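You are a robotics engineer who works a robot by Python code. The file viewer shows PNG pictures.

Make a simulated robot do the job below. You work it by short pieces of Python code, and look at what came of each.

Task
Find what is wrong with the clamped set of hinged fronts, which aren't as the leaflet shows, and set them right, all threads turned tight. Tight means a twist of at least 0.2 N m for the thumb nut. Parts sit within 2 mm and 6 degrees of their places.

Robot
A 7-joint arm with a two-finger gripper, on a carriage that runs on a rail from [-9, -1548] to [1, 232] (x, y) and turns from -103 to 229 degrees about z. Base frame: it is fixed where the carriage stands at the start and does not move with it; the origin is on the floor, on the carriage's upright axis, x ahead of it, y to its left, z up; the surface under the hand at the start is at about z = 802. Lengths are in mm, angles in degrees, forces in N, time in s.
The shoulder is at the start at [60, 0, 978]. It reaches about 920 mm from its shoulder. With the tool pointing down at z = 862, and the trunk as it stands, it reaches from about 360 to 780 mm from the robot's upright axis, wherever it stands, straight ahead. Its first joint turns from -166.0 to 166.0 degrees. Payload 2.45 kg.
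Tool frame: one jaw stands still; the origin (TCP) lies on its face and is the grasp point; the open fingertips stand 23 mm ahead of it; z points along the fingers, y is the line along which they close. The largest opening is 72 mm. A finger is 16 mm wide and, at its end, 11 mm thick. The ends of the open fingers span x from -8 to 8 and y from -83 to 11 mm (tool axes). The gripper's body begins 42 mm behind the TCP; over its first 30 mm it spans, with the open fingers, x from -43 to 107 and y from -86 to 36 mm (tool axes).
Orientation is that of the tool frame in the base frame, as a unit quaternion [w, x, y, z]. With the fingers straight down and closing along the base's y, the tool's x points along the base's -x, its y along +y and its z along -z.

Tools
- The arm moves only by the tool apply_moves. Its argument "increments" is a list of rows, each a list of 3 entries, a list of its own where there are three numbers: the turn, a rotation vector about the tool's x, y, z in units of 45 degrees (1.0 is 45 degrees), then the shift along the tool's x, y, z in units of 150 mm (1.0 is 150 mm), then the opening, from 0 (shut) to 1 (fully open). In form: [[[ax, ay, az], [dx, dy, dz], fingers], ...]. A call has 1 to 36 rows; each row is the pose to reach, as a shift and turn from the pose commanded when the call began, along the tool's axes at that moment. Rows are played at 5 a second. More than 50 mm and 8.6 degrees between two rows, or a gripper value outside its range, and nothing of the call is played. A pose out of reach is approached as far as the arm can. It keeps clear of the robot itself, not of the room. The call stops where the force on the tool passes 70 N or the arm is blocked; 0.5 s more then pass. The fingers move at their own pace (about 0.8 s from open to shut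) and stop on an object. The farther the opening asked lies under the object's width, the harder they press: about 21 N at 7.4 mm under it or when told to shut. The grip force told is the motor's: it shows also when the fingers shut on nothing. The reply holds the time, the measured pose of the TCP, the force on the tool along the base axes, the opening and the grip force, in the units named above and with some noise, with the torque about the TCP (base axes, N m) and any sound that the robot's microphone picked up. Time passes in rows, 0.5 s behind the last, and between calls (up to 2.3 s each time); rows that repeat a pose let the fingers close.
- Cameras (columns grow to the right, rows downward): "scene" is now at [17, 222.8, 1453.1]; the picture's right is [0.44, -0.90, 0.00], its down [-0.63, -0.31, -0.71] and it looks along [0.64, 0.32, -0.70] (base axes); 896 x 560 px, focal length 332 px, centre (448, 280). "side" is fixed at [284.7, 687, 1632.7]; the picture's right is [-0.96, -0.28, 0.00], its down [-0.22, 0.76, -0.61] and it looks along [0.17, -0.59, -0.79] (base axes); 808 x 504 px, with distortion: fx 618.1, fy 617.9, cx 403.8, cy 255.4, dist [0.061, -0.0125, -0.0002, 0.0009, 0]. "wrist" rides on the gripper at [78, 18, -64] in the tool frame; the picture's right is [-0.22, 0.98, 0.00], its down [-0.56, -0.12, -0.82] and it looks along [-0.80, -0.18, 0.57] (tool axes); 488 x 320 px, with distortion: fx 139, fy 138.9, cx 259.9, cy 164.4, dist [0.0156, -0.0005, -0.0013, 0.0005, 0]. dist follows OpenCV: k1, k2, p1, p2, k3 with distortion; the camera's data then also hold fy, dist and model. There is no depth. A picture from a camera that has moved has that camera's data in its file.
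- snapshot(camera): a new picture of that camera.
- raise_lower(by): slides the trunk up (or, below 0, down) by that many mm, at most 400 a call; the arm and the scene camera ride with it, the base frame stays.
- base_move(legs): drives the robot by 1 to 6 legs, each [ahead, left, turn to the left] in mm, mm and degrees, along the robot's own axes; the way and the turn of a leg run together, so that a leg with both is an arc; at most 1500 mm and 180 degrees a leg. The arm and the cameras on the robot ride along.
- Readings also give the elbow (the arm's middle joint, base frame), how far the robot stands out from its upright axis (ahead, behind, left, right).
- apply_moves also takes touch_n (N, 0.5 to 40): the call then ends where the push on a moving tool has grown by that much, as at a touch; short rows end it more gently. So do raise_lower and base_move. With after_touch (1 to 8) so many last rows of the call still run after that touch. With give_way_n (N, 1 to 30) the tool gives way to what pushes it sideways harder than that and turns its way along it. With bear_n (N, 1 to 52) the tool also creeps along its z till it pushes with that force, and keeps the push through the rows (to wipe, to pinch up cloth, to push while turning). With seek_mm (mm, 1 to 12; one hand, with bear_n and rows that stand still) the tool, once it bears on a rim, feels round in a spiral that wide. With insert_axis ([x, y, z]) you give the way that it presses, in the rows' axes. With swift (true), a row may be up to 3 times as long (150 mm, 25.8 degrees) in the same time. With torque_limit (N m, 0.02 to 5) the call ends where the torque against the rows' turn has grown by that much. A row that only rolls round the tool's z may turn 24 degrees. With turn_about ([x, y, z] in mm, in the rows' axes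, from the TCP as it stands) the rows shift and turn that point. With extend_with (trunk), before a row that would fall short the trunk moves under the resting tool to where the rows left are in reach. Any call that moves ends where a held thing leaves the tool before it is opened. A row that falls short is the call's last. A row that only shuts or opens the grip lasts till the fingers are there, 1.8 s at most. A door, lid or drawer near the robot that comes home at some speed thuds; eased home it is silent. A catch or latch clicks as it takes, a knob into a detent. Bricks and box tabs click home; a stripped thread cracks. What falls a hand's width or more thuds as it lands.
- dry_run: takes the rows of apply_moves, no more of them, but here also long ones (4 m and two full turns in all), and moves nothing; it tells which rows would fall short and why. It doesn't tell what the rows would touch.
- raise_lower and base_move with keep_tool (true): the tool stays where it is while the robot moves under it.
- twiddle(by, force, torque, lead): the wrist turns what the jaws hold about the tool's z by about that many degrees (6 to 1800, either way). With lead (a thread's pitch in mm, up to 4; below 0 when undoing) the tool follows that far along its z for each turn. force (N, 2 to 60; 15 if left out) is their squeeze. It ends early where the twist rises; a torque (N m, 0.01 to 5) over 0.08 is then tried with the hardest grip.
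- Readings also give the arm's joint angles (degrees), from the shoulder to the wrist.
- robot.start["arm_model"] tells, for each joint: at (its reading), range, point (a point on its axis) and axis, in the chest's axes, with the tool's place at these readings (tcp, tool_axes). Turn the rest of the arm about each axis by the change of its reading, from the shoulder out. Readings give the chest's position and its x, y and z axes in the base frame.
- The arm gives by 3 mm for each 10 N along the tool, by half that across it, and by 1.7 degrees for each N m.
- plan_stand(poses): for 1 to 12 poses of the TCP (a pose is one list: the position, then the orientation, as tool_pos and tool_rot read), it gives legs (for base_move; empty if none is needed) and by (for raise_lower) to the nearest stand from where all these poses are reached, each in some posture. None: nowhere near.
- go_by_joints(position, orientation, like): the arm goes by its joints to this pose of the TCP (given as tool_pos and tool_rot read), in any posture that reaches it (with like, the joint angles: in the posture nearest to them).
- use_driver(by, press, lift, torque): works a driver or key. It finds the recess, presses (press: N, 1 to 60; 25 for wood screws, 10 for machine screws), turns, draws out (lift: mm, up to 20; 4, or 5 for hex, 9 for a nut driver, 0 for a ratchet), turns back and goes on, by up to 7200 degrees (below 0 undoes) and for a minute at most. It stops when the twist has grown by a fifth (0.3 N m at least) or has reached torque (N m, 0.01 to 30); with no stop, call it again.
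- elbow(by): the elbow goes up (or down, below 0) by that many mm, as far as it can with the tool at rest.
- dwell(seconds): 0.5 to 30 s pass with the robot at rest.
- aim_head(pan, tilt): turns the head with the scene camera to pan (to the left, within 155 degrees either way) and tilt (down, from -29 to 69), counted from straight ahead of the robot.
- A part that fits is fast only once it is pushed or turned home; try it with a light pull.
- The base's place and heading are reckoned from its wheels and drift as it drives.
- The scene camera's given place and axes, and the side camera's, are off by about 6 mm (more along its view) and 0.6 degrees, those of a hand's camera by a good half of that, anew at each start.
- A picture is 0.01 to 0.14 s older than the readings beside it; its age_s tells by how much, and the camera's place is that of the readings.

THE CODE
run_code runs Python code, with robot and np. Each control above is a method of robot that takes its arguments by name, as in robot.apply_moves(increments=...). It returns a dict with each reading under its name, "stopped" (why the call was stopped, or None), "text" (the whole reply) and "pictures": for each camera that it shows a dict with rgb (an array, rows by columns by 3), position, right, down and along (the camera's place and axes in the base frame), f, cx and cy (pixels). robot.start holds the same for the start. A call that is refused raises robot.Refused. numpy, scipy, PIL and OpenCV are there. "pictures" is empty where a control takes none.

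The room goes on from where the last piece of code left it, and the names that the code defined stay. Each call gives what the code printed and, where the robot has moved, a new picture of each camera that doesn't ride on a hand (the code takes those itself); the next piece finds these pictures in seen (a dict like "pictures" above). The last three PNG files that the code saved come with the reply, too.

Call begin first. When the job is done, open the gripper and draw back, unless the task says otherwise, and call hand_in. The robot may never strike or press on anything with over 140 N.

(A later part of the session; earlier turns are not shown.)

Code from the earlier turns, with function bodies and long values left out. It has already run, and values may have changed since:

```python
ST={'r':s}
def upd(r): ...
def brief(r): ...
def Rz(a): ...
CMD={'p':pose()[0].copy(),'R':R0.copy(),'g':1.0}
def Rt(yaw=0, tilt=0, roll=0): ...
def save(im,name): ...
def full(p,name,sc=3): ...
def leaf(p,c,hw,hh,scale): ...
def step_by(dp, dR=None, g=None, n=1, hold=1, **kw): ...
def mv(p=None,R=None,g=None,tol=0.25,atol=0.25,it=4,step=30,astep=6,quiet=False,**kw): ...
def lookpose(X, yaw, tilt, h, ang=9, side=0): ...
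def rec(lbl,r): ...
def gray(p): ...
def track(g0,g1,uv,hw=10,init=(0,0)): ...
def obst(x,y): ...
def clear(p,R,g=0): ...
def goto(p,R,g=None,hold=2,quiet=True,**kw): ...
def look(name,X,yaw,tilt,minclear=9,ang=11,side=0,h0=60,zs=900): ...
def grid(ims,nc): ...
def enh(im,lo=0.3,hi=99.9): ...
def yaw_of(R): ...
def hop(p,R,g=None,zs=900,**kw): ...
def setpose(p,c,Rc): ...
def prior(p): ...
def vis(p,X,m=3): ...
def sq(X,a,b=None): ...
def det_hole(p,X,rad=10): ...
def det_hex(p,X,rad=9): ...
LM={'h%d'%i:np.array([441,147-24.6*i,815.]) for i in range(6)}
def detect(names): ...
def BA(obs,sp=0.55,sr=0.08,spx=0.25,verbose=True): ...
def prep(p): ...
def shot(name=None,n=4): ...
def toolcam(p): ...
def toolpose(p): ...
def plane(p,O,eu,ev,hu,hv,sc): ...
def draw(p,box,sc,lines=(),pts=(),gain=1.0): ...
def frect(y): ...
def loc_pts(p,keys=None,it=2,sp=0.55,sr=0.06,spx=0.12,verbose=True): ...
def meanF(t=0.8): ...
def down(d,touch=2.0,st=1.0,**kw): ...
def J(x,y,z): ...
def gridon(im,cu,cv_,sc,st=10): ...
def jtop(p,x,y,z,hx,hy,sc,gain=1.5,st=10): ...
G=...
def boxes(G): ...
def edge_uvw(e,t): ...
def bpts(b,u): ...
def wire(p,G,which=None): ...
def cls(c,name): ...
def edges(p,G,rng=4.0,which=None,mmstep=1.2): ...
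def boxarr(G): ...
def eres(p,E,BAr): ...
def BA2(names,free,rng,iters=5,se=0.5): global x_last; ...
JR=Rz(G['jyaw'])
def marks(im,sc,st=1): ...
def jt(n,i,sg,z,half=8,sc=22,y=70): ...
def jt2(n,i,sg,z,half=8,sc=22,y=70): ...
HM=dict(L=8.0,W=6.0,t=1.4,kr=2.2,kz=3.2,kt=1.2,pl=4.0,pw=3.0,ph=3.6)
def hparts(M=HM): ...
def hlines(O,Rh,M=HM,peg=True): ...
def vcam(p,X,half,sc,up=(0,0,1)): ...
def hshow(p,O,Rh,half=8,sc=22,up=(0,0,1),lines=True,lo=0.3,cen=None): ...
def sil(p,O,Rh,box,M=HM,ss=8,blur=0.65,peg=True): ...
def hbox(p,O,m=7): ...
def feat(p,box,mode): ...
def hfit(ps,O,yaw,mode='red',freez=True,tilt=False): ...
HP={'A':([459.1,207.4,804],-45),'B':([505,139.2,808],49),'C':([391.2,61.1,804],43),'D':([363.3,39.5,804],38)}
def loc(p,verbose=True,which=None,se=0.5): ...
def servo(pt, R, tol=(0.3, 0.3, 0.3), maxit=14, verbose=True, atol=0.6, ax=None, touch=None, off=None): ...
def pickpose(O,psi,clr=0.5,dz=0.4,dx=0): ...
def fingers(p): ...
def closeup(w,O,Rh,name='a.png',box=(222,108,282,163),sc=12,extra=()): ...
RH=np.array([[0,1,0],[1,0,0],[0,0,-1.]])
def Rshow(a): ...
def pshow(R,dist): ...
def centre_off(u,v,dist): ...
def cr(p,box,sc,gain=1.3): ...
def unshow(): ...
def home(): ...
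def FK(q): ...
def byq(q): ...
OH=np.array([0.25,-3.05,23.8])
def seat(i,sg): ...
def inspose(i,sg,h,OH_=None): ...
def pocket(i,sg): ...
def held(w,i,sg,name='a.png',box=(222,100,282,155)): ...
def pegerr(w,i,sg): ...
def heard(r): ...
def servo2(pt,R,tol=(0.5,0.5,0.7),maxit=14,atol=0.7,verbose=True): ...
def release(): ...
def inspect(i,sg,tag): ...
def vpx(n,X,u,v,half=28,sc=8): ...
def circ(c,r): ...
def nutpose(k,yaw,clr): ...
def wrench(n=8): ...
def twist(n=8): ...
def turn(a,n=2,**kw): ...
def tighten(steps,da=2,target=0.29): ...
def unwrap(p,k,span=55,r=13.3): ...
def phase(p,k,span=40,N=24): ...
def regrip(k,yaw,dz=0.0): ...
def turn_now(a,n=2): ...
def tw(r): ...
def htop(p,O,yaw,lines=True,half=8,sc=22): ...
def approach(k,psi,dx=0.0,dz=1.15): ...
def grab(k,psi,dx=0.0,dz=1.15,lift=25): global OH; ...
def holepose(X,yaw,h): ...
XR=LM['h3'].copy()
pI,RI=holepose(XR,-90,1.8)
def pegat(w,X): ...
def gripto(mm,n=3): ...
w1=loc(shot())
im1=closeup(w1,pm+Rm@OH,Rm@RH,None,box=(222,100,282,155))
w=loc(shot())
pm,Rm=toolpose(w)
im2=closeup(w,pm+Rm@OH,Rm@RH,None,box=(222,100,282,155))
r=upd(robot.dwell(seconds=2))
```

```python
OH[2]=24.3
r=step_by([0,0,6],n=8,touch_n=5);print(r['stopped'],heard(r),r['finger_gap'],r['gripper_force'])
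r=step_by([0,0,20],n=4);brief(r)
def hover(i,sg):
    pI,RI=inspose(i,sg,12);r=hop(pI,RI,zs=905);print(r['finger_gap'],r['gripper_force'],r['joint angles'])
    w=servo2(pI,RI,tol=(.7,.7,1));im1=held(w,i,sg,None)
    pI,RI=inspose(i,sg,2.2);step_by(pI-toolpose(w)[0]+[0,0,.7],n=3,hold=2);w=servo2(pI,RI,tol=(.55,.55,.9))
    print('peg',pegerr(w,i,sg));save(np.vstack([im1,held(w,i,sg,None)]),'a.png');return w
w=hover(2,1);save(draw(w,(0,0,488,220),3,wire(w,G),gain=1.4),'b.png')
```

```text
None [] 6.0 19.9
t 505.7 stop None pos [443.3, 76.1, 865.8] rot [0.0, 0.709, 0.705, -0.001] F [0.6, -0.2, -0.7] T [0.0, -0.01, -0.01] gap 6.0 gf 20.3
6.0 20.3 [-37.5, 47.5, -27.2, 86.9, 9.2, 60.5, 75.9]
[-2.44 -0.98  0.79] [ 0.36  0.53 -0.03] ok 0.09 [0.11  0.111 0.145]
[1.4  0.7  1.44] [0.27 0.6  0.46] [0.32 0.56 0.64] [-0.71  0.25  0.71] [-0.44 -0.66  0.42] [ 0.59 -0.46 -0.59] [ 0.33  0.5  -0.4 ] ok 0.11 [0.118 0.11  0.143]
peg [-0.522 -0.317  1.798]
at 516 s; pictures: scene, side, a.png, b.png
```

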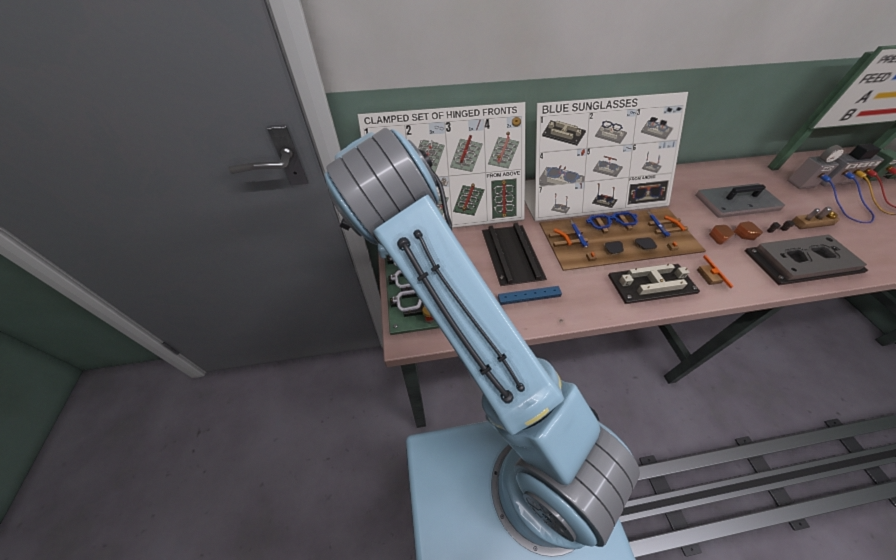

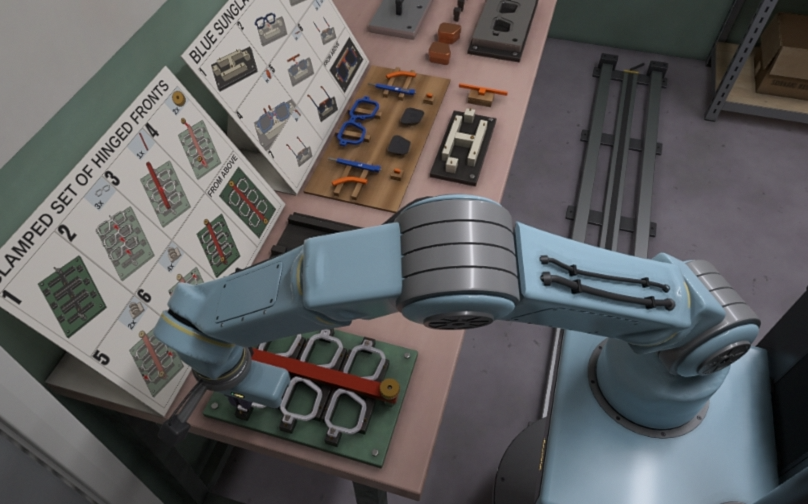

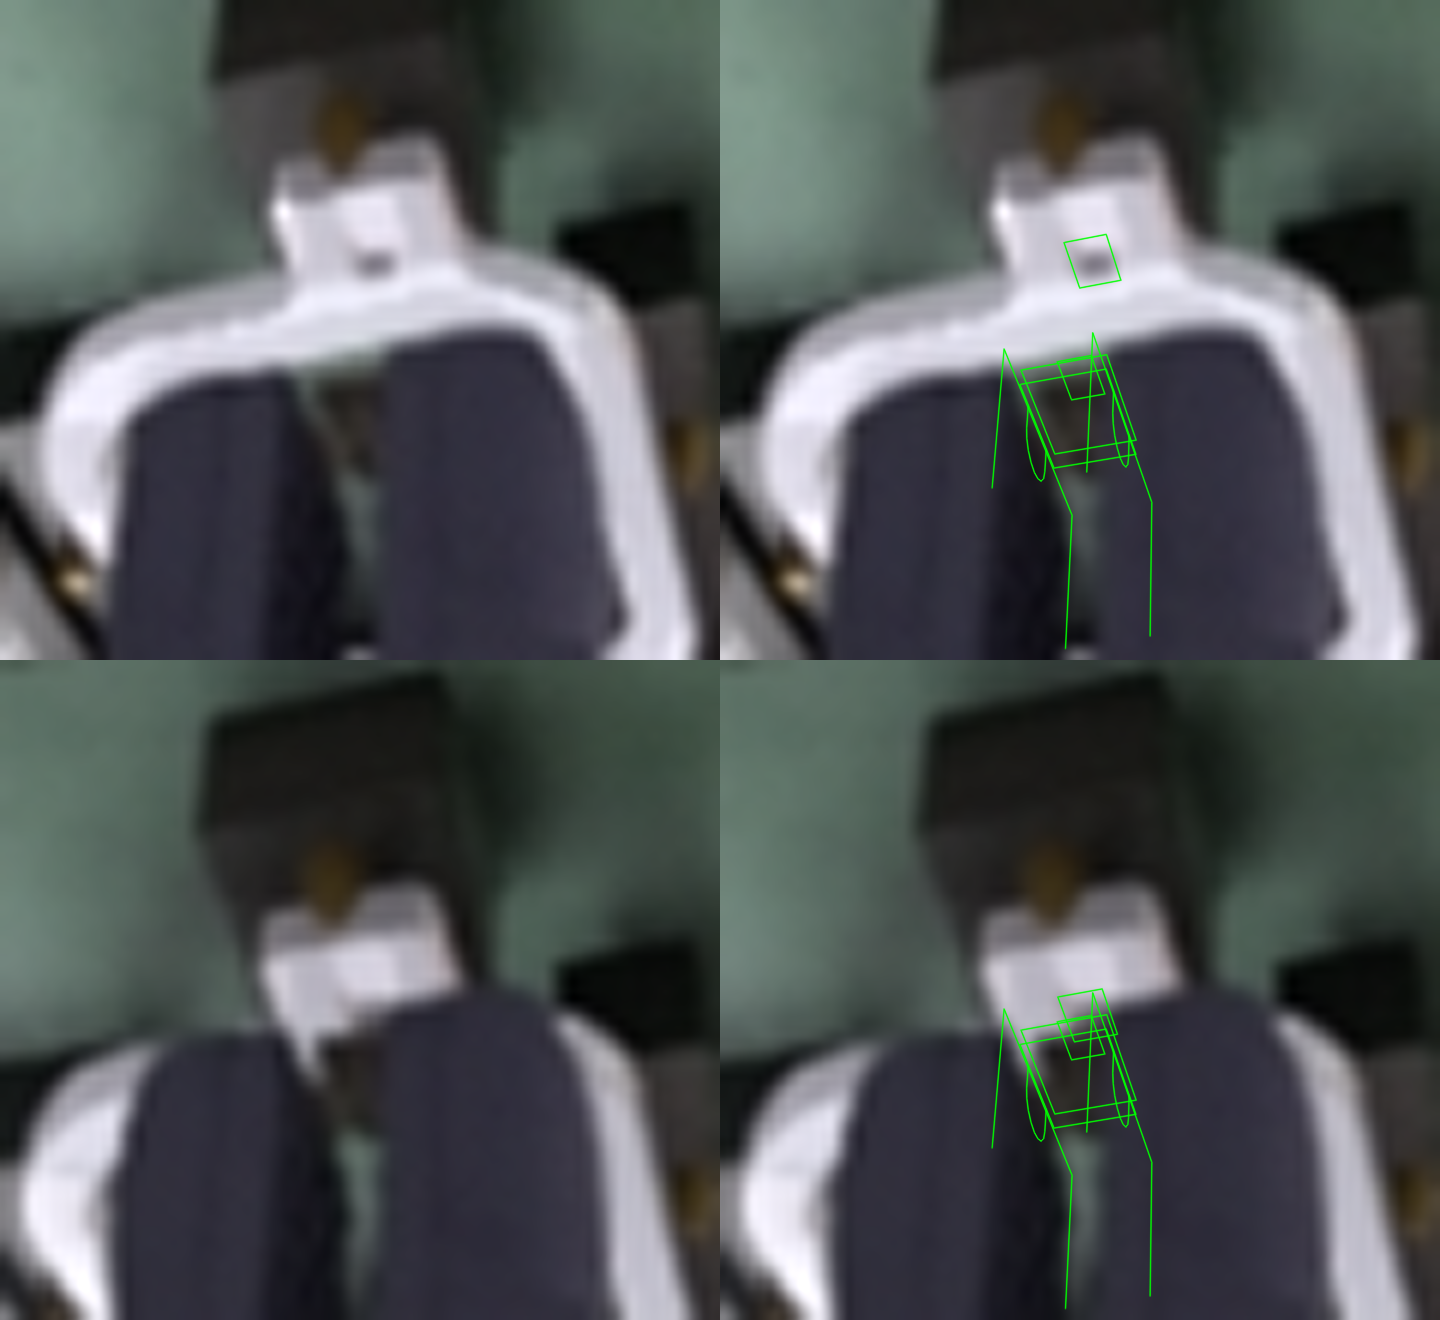

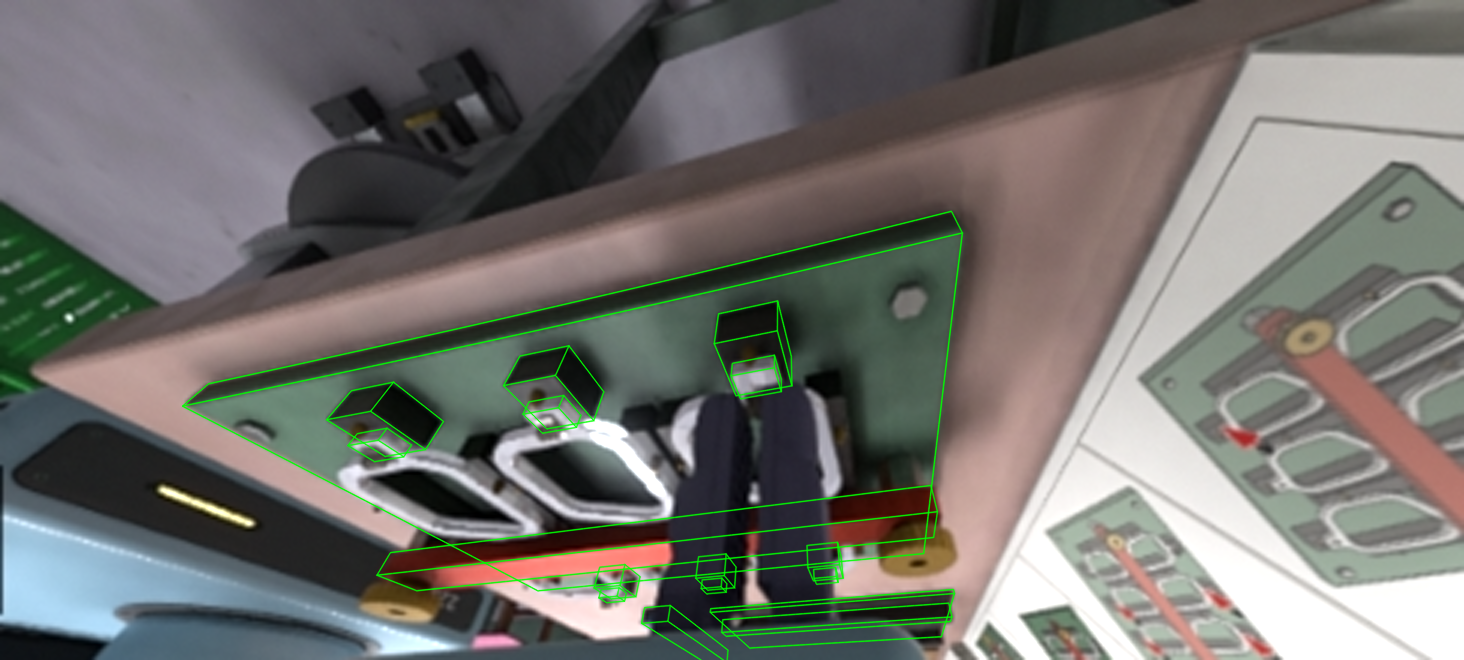

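```python
OH[0]=-0.1
def insert(i,sg,tries=1):
    pI,RI=inspose(i,sg,1.9);w=servo2(pI,RI,tol=(.55,.55,.9));e=pegerr(w,i,sg);print('peg',e);im1=held(w,i,sg,None)
    if np.abs(e[:2]).max()>0.75: print('not aimed');save(im1,'a.png');return None
    r=down(7,3.0,st=0.5);print(r['stopped'],heard(r),r['finger_gap'],r['gripper_force'])
    w=loc(shot());print('peg tip from pocket mouth',pegerr(w,i,sg));save(np.vstack([im1,held(w,i,sg,None)]),'a.png');return r
r=insert(2,1)
```

```text
[ 1.    0.57 -0.14] [-0.55  0.24  0.25] ok 0.11 [0.122 0.111 0.142]
peg [-0.278  0.554  2.153]
stopped in row 11: the force on the tool changed by as much as was asked; the commanded pose now lies on the row's line, as far along as the tool got [] 6.0 20.3
loc n 202 0 tool [602.252 400.13  858.217] dev [ 0.276 -0.211  0.056 -0.021  0.028 -0.004] sd [0.122 0.111 0.139] mad 0.25
peg tip from pocket mouth [ 0.232 -0.588 -1.578]
at 519 s; pictures: scene, side, a.png
```

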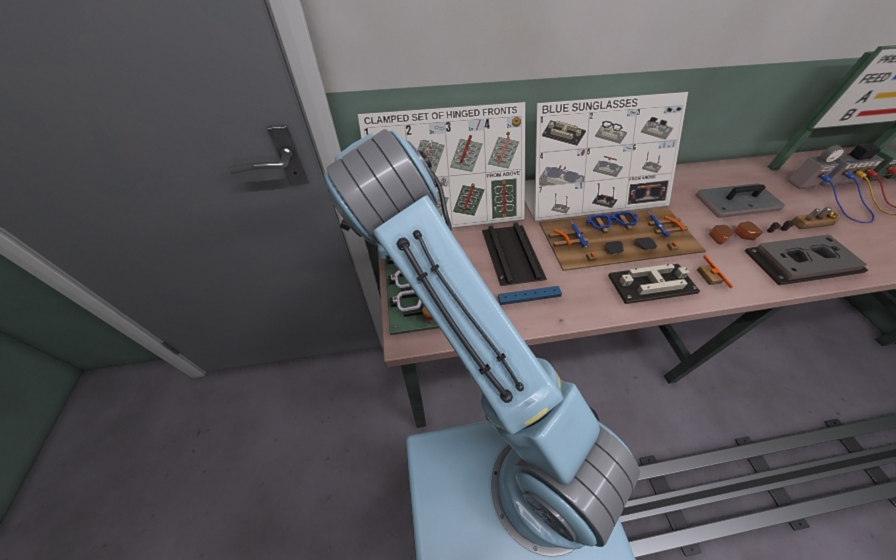

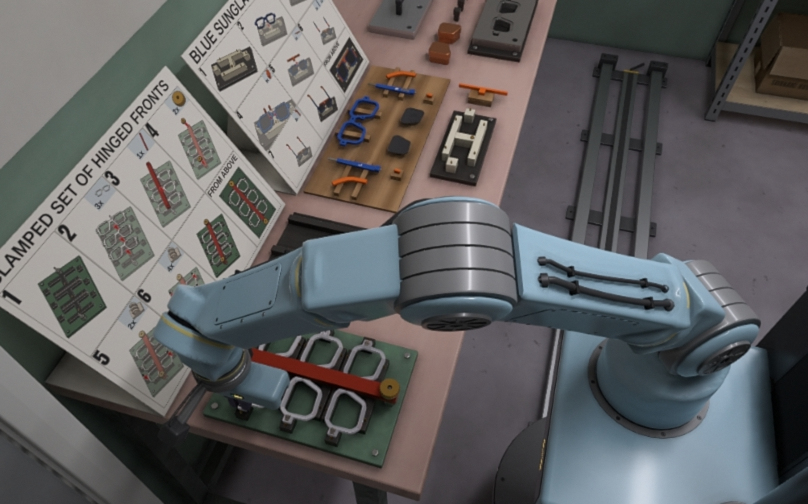

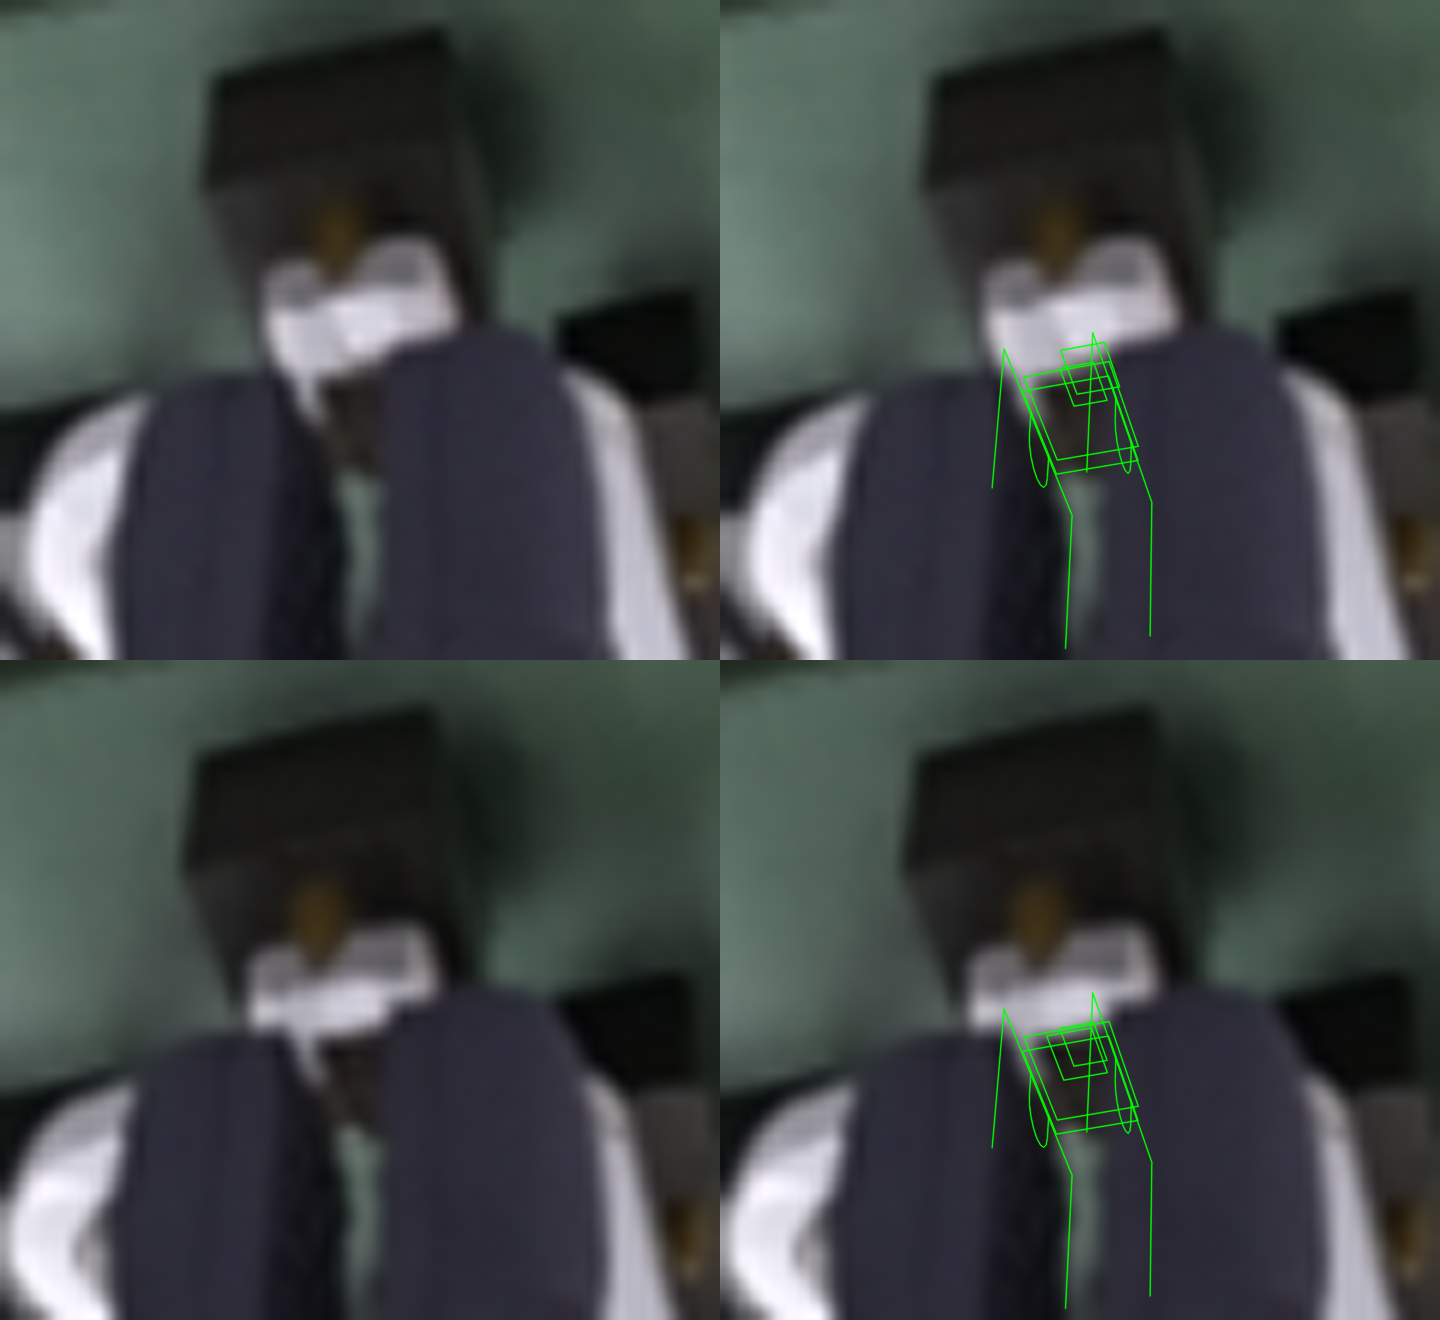

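```python
r=step_by([0,0.4,-4],n=8,touch_n=6.0);print(r['stopped'],heard(r),r['finger_gap'],r['gripper_force'],r['contact_force'])
w=loc(shot());print('peg tip from pocket mouth',pegerr(w,2,1));held(w,2,1);
```

```text
stopped in row 8: the force on the tool changed by as much as was asked; the commanded pose now lies on the row's line, as far along as the tool got ['heard: snap'] 6.0 19.8 [-1.3, -0.8, -3.8]
loc n 202 0 tool [601.851 400.778 856.024] dev [ 0.22   0.426 -0.083 -0.018  0.038 -0.02 ] sd [0.127 0.111 0.14 ] mad 0.24
peg tip from pocket mouth [-0.215  0.033 -3.767]
at 521 s; pictures: scene, side, a.png
```

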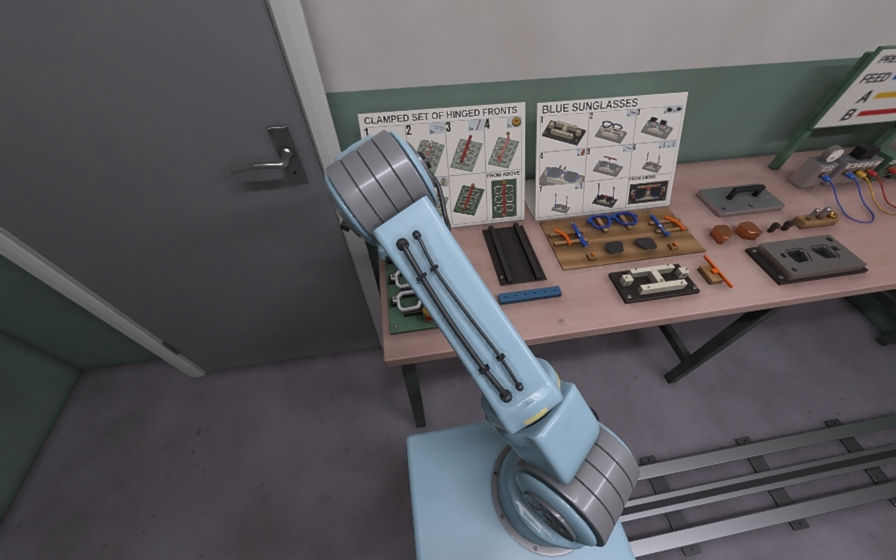

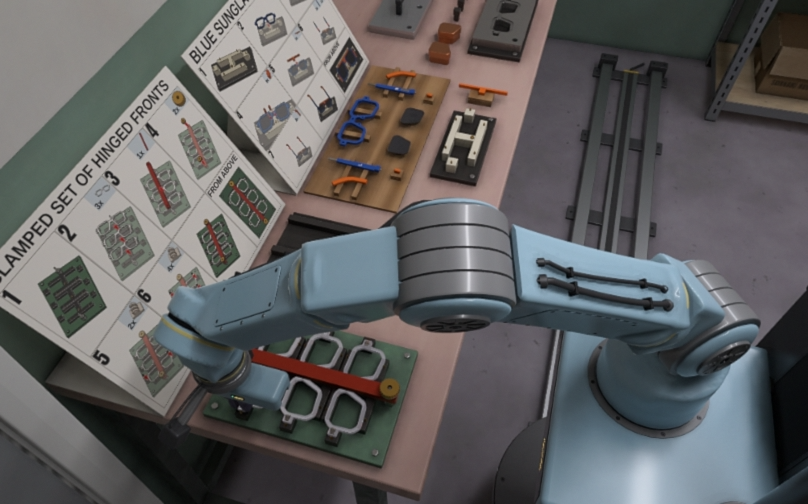

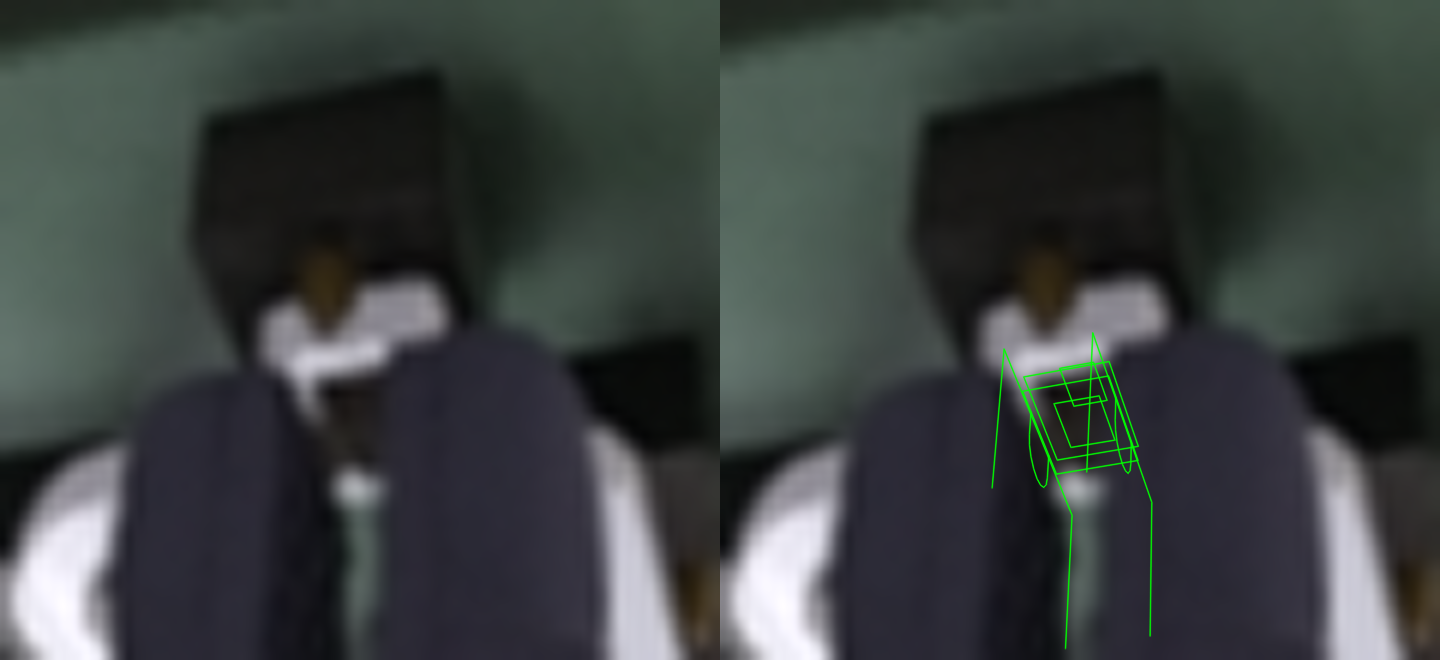

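```python
release()
def inspect(i,sg,tag,views=None):
    X=seat(i,sg);ims=[]
    step_by([0,0,0],g=2.0/72,hold=2)
    for k,(yaw,tilt,ang,side) in enumerate(views or [(90*sg,10,14,0),(90*sg,10,25,35),(90*sg,10,25,-35)]):
        for h in np.arange(70,160,2.):
            p_,R_,t=lookpose(X,yaw,tilt,h,ang,side)
            if clear(p_,R_,0)>=9: break
        hop(p_,R_,zs=900);w=loc(shot('%s%d'%(tag,k)));ims.append(w)
    return ims
ws=inspect(2,1,'iFL',[(0,10,14,0),(45,10,16,0),(90,10,16,0)])
save(grid([hshow(w_,seat(2,1),JR,lines=l,half=9,sc=24) for l in(False,True) for w_ in ws],3),'a.png')
```

```text
open 12.9 []
[] [0.3, -0.3, 0.9]
[] [-0.8, 0.2, 0.1]
loc n 173 0 tool [648.644 376.291 873.335] dev [ 0.138  0.837 -0.623  0.013  0.002  0.019] sd [0.08  0.075 0.093] mad 0.13
loc n 75 0 tool [645.237 417.579 873.865] dev [ 0.475 -0.257 -0.971  0.005 -0.003 -0.004] sd [0.093 0.128 0.201] mad 0.14
loc n 82 0 tool [621.526 454.315 853.81 ] dev [ 0.298 -0.312  0.22   0.014  0.016  0.006] sd [0.066 0.078 0.122] mad 0.14
at 535 s; pictures: scene, side, a.png
```

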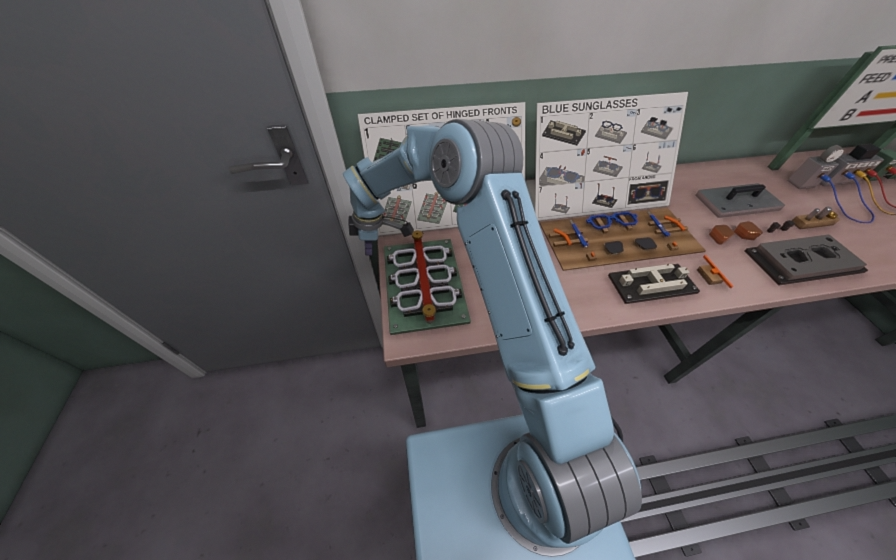

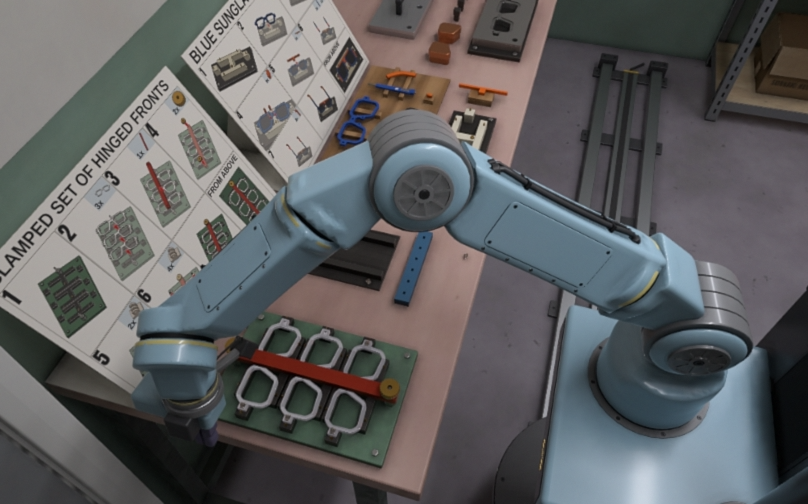

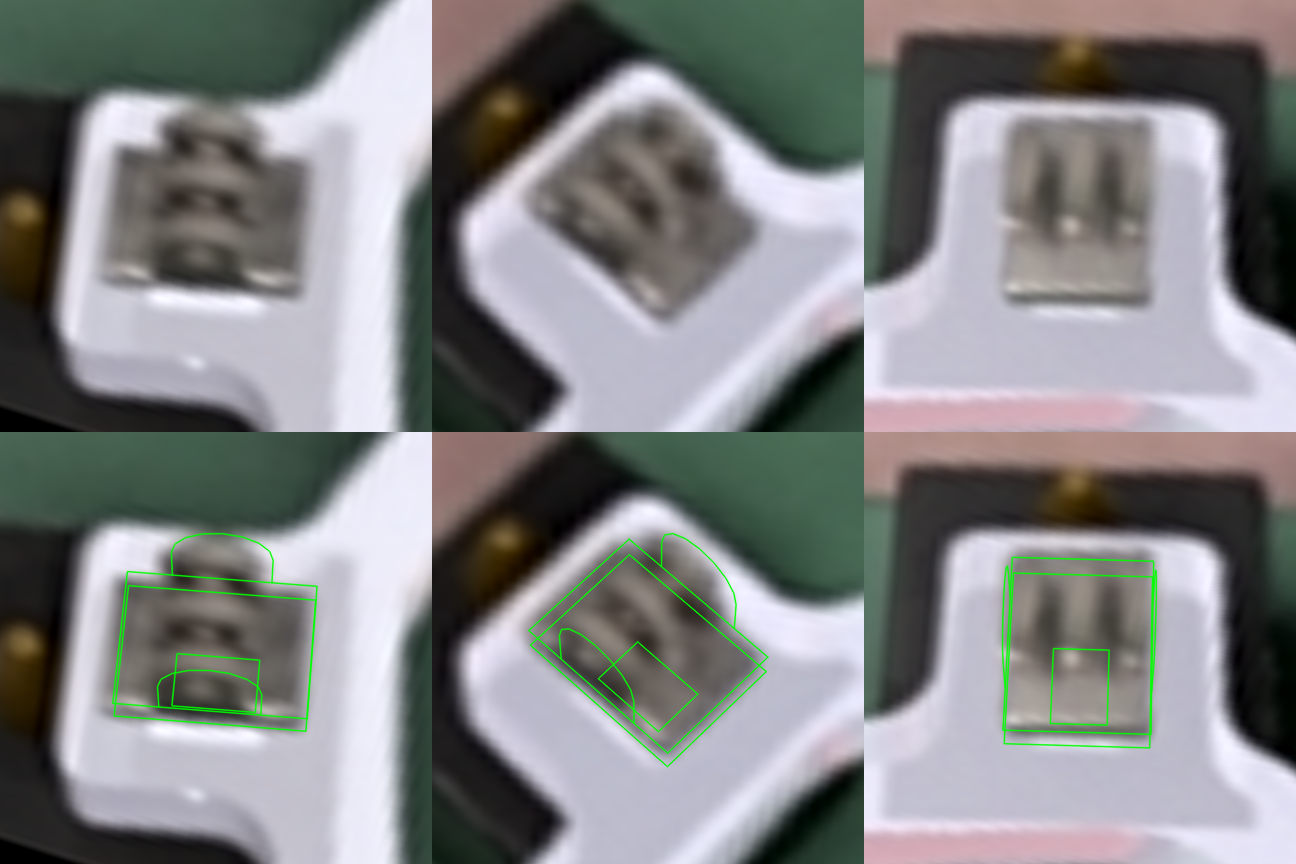

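```python
step_by([0,0,70],n=4);goto([520,300,930],Rt(30,0));goto([430,120,900],Rt(-40,0))
w=approach('D',-59.7)
```

```text
[15.7, 26.1, -13.0, 136.8, 12.8, 21.0, 9.6]
[ 3.65 -0.33  1.64] [-0.68  0.09 -0.21] ok 0.52 [0.106 0.068 0.118]
[-1.96 -0.82  0.41] [-0.41  0.36  0.28] ok 0.52 [0.103 0.061 0.107]
t 547.3 stop None pos [367.3, 42.6, 827.3] rot [0.004, 0.496, 0.868, -0.001] F [1.1, -0.6, 0.2] T [0.01, -0.05, 0.01] gap 13.9 gf 0.1
loc n 145 4 tool [366.935  42.774 827.152] dev [-0.444  0.002 -0.373 -0.019  0.004 -0.005] sd [0.132 0.08  0.122] mad 0.06
err [-0.172  0.889 -0.398]
at 547 s; pictures: scene, side, a.png
```

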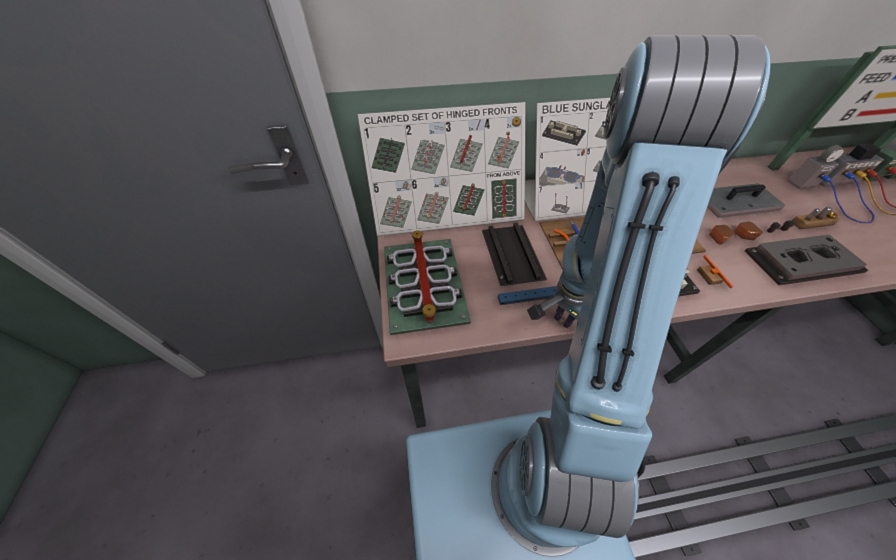

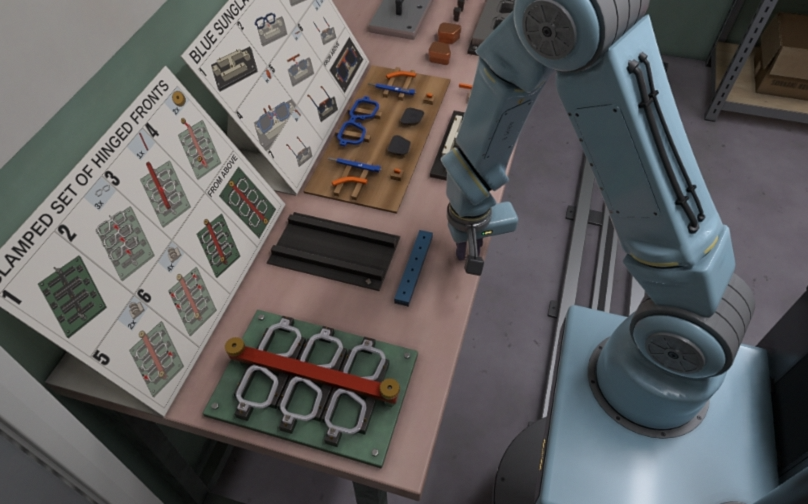

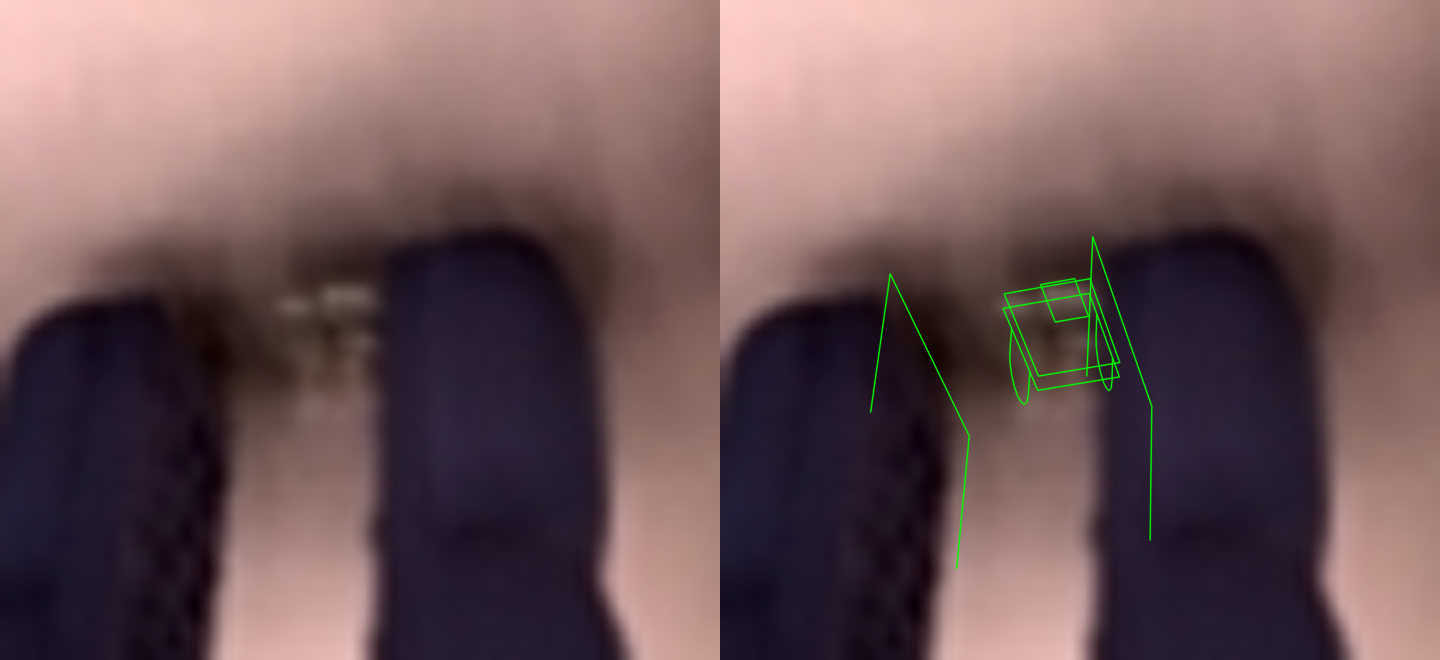

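```python
def grab(k,psi,dx=0.0,dz=1.15,lift=25,R=None):
    global OH
    O,yw=HP[k];p2,R=pickpose(O,psi,clr=0.5,dz=dz,dx=dx)
    w=servo2(p2,R,tol=(.7,.5,.55),atol=0.9)
    im1=closeup(w,O,Rz(yw),None);e=R.T@(p2-toolpose(w)[0])
    if abs(e[1])>0.8 or abs(e[2])>0.9: print('not placed',e);save(im1,'a.png');return w
    gripto(10.3,2);gripto(7.0,2);r=gripto(0,3)
    w=loc(shot());pm,Rm=toolpose(w);Oh=Rm.T@(O-pm);print('hinge in tool',Oh)
    OH=np.array([Oh[0],-3.05,Oh[2]])
    if r['gripper_force']>15 and 5.3<r['finger_gap']<6.7: r=step_by([0,0,lift],n=6,hold=2);brief(r)
    w=loc(shot(n=6));pm,Rm=toolpose(w)
    im2=closeup(w,pm+Rm@OH,Rm@RH,None);save(np.vstack([im1,im2]),'a.png');return w
w=grab('D',-59.7)
```

```text
[-0.16 -0.82 -0.41] [ 0.06 -0.88 -0.45] [ 0.04 -0.88 -0.43] [ 0.76 -0.2   0.58] [0.03 0.58 0.55] [0.03 0.6  0.01] [0.39 0.18 0.3 ] ok 0.46 [0.131 0.082 0.123]
grip 10.3 -> 9.9 0.0 []
grip 7.0 -> 7.2 0.2 []
grip 0 -> 5.9 20.4 []
loc n 146 4 tool [366.42   41.737 827.848] dev [-0.48   0.438  0.126 -0.021 -0.028 -0.016] sd [0.128 0.084 0.119] mad 0.05
hinge in tool [ 0.651 -3.346 23.944]
t 556.0 stop None pos [367.2, 43.2, 852.8] rot [0.003, 0.496, 0.868, -0.002] F [0.5, -0.8, 0.5] T [0.01, 0.02, 0.0] gap 5.9 gf 20.3
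loc n 157 5 tool [367.958  42.657 853.429] dev [ 0.395 -0.288 -0.022 -0.042 -0.028 -0.039] sd [0.101 0.068 0.127] mad 0.07
at 556 s; pictures: scene, side, a.png
```

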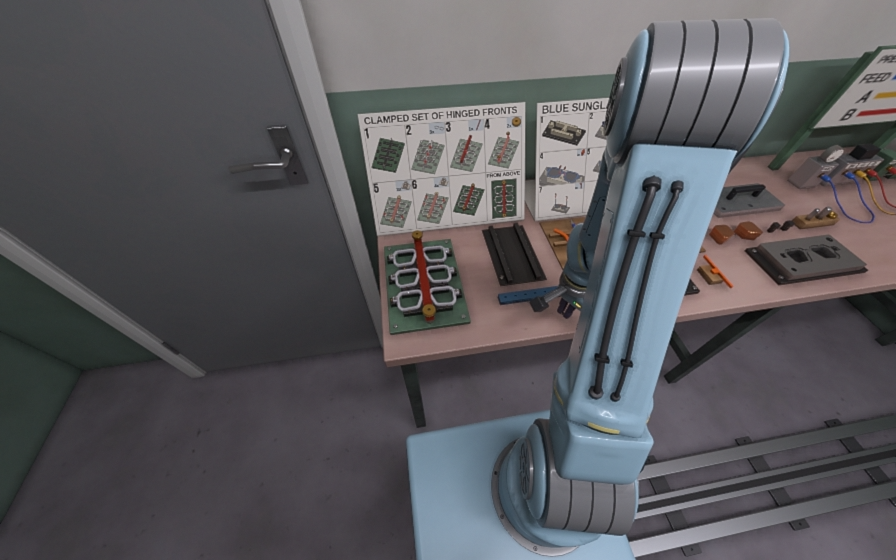

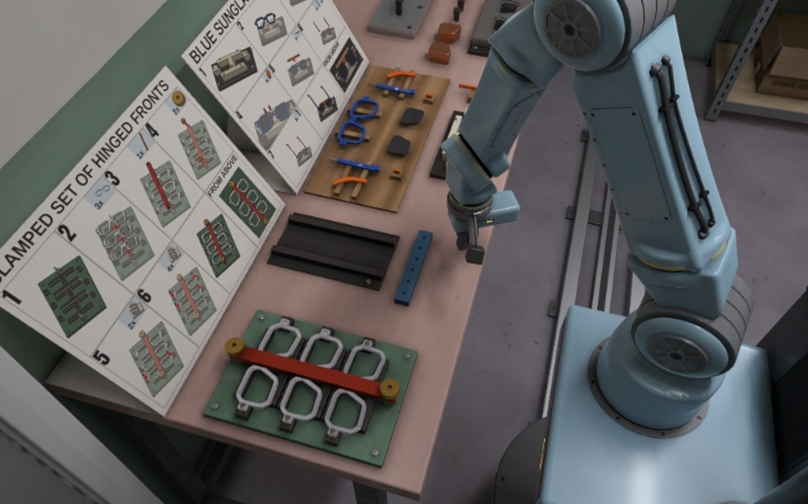

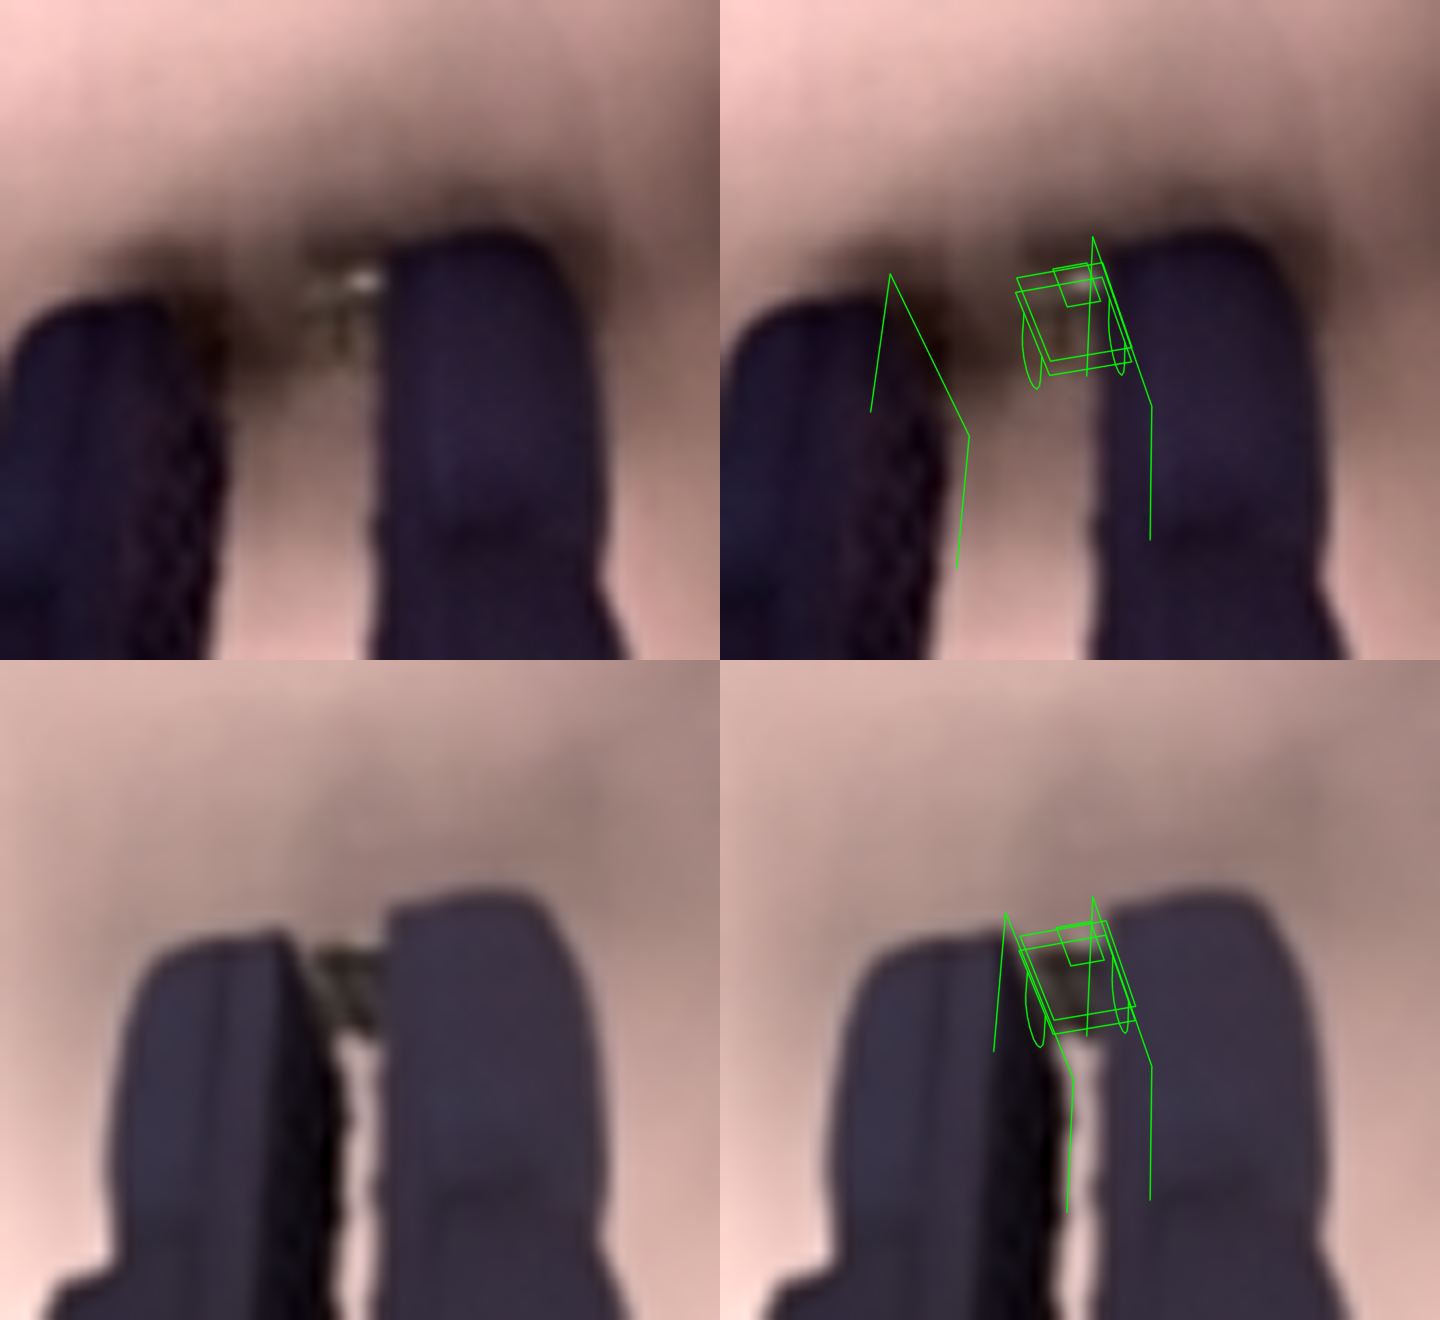

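```python
goto([420,100,900],Rt(-30,0));goto([520,200,905],Rt(45,0))
w=hover(2,-1);save(draw(w,(0,0,488,220),3,wire(w,G),gain=1.4),'b.png')
```

```text
5.9 20.2 [6.6, 41.8, 20.3, 96.7, -32.6, 52.9, -80.7]
[-1.94  1.04  0.27] [-0.23 -0.66 -0.59] ok 0.45 [0.074 0.076 0.111]
[0.74 0.52 0.7 ] [ 0.77  0.55 -0.32] [ 0.76  0.53 -0.26] [-0.12 -0.65 -0.22] [-0.28  0.42  0.92] [-0.22  0.39 -0.28] ok 0.39 [0.071 0.072 0.101]
peg [ 0.388 -0.178  1.916]
at 569 s; pictures: scene, side, a.png, b.png
```

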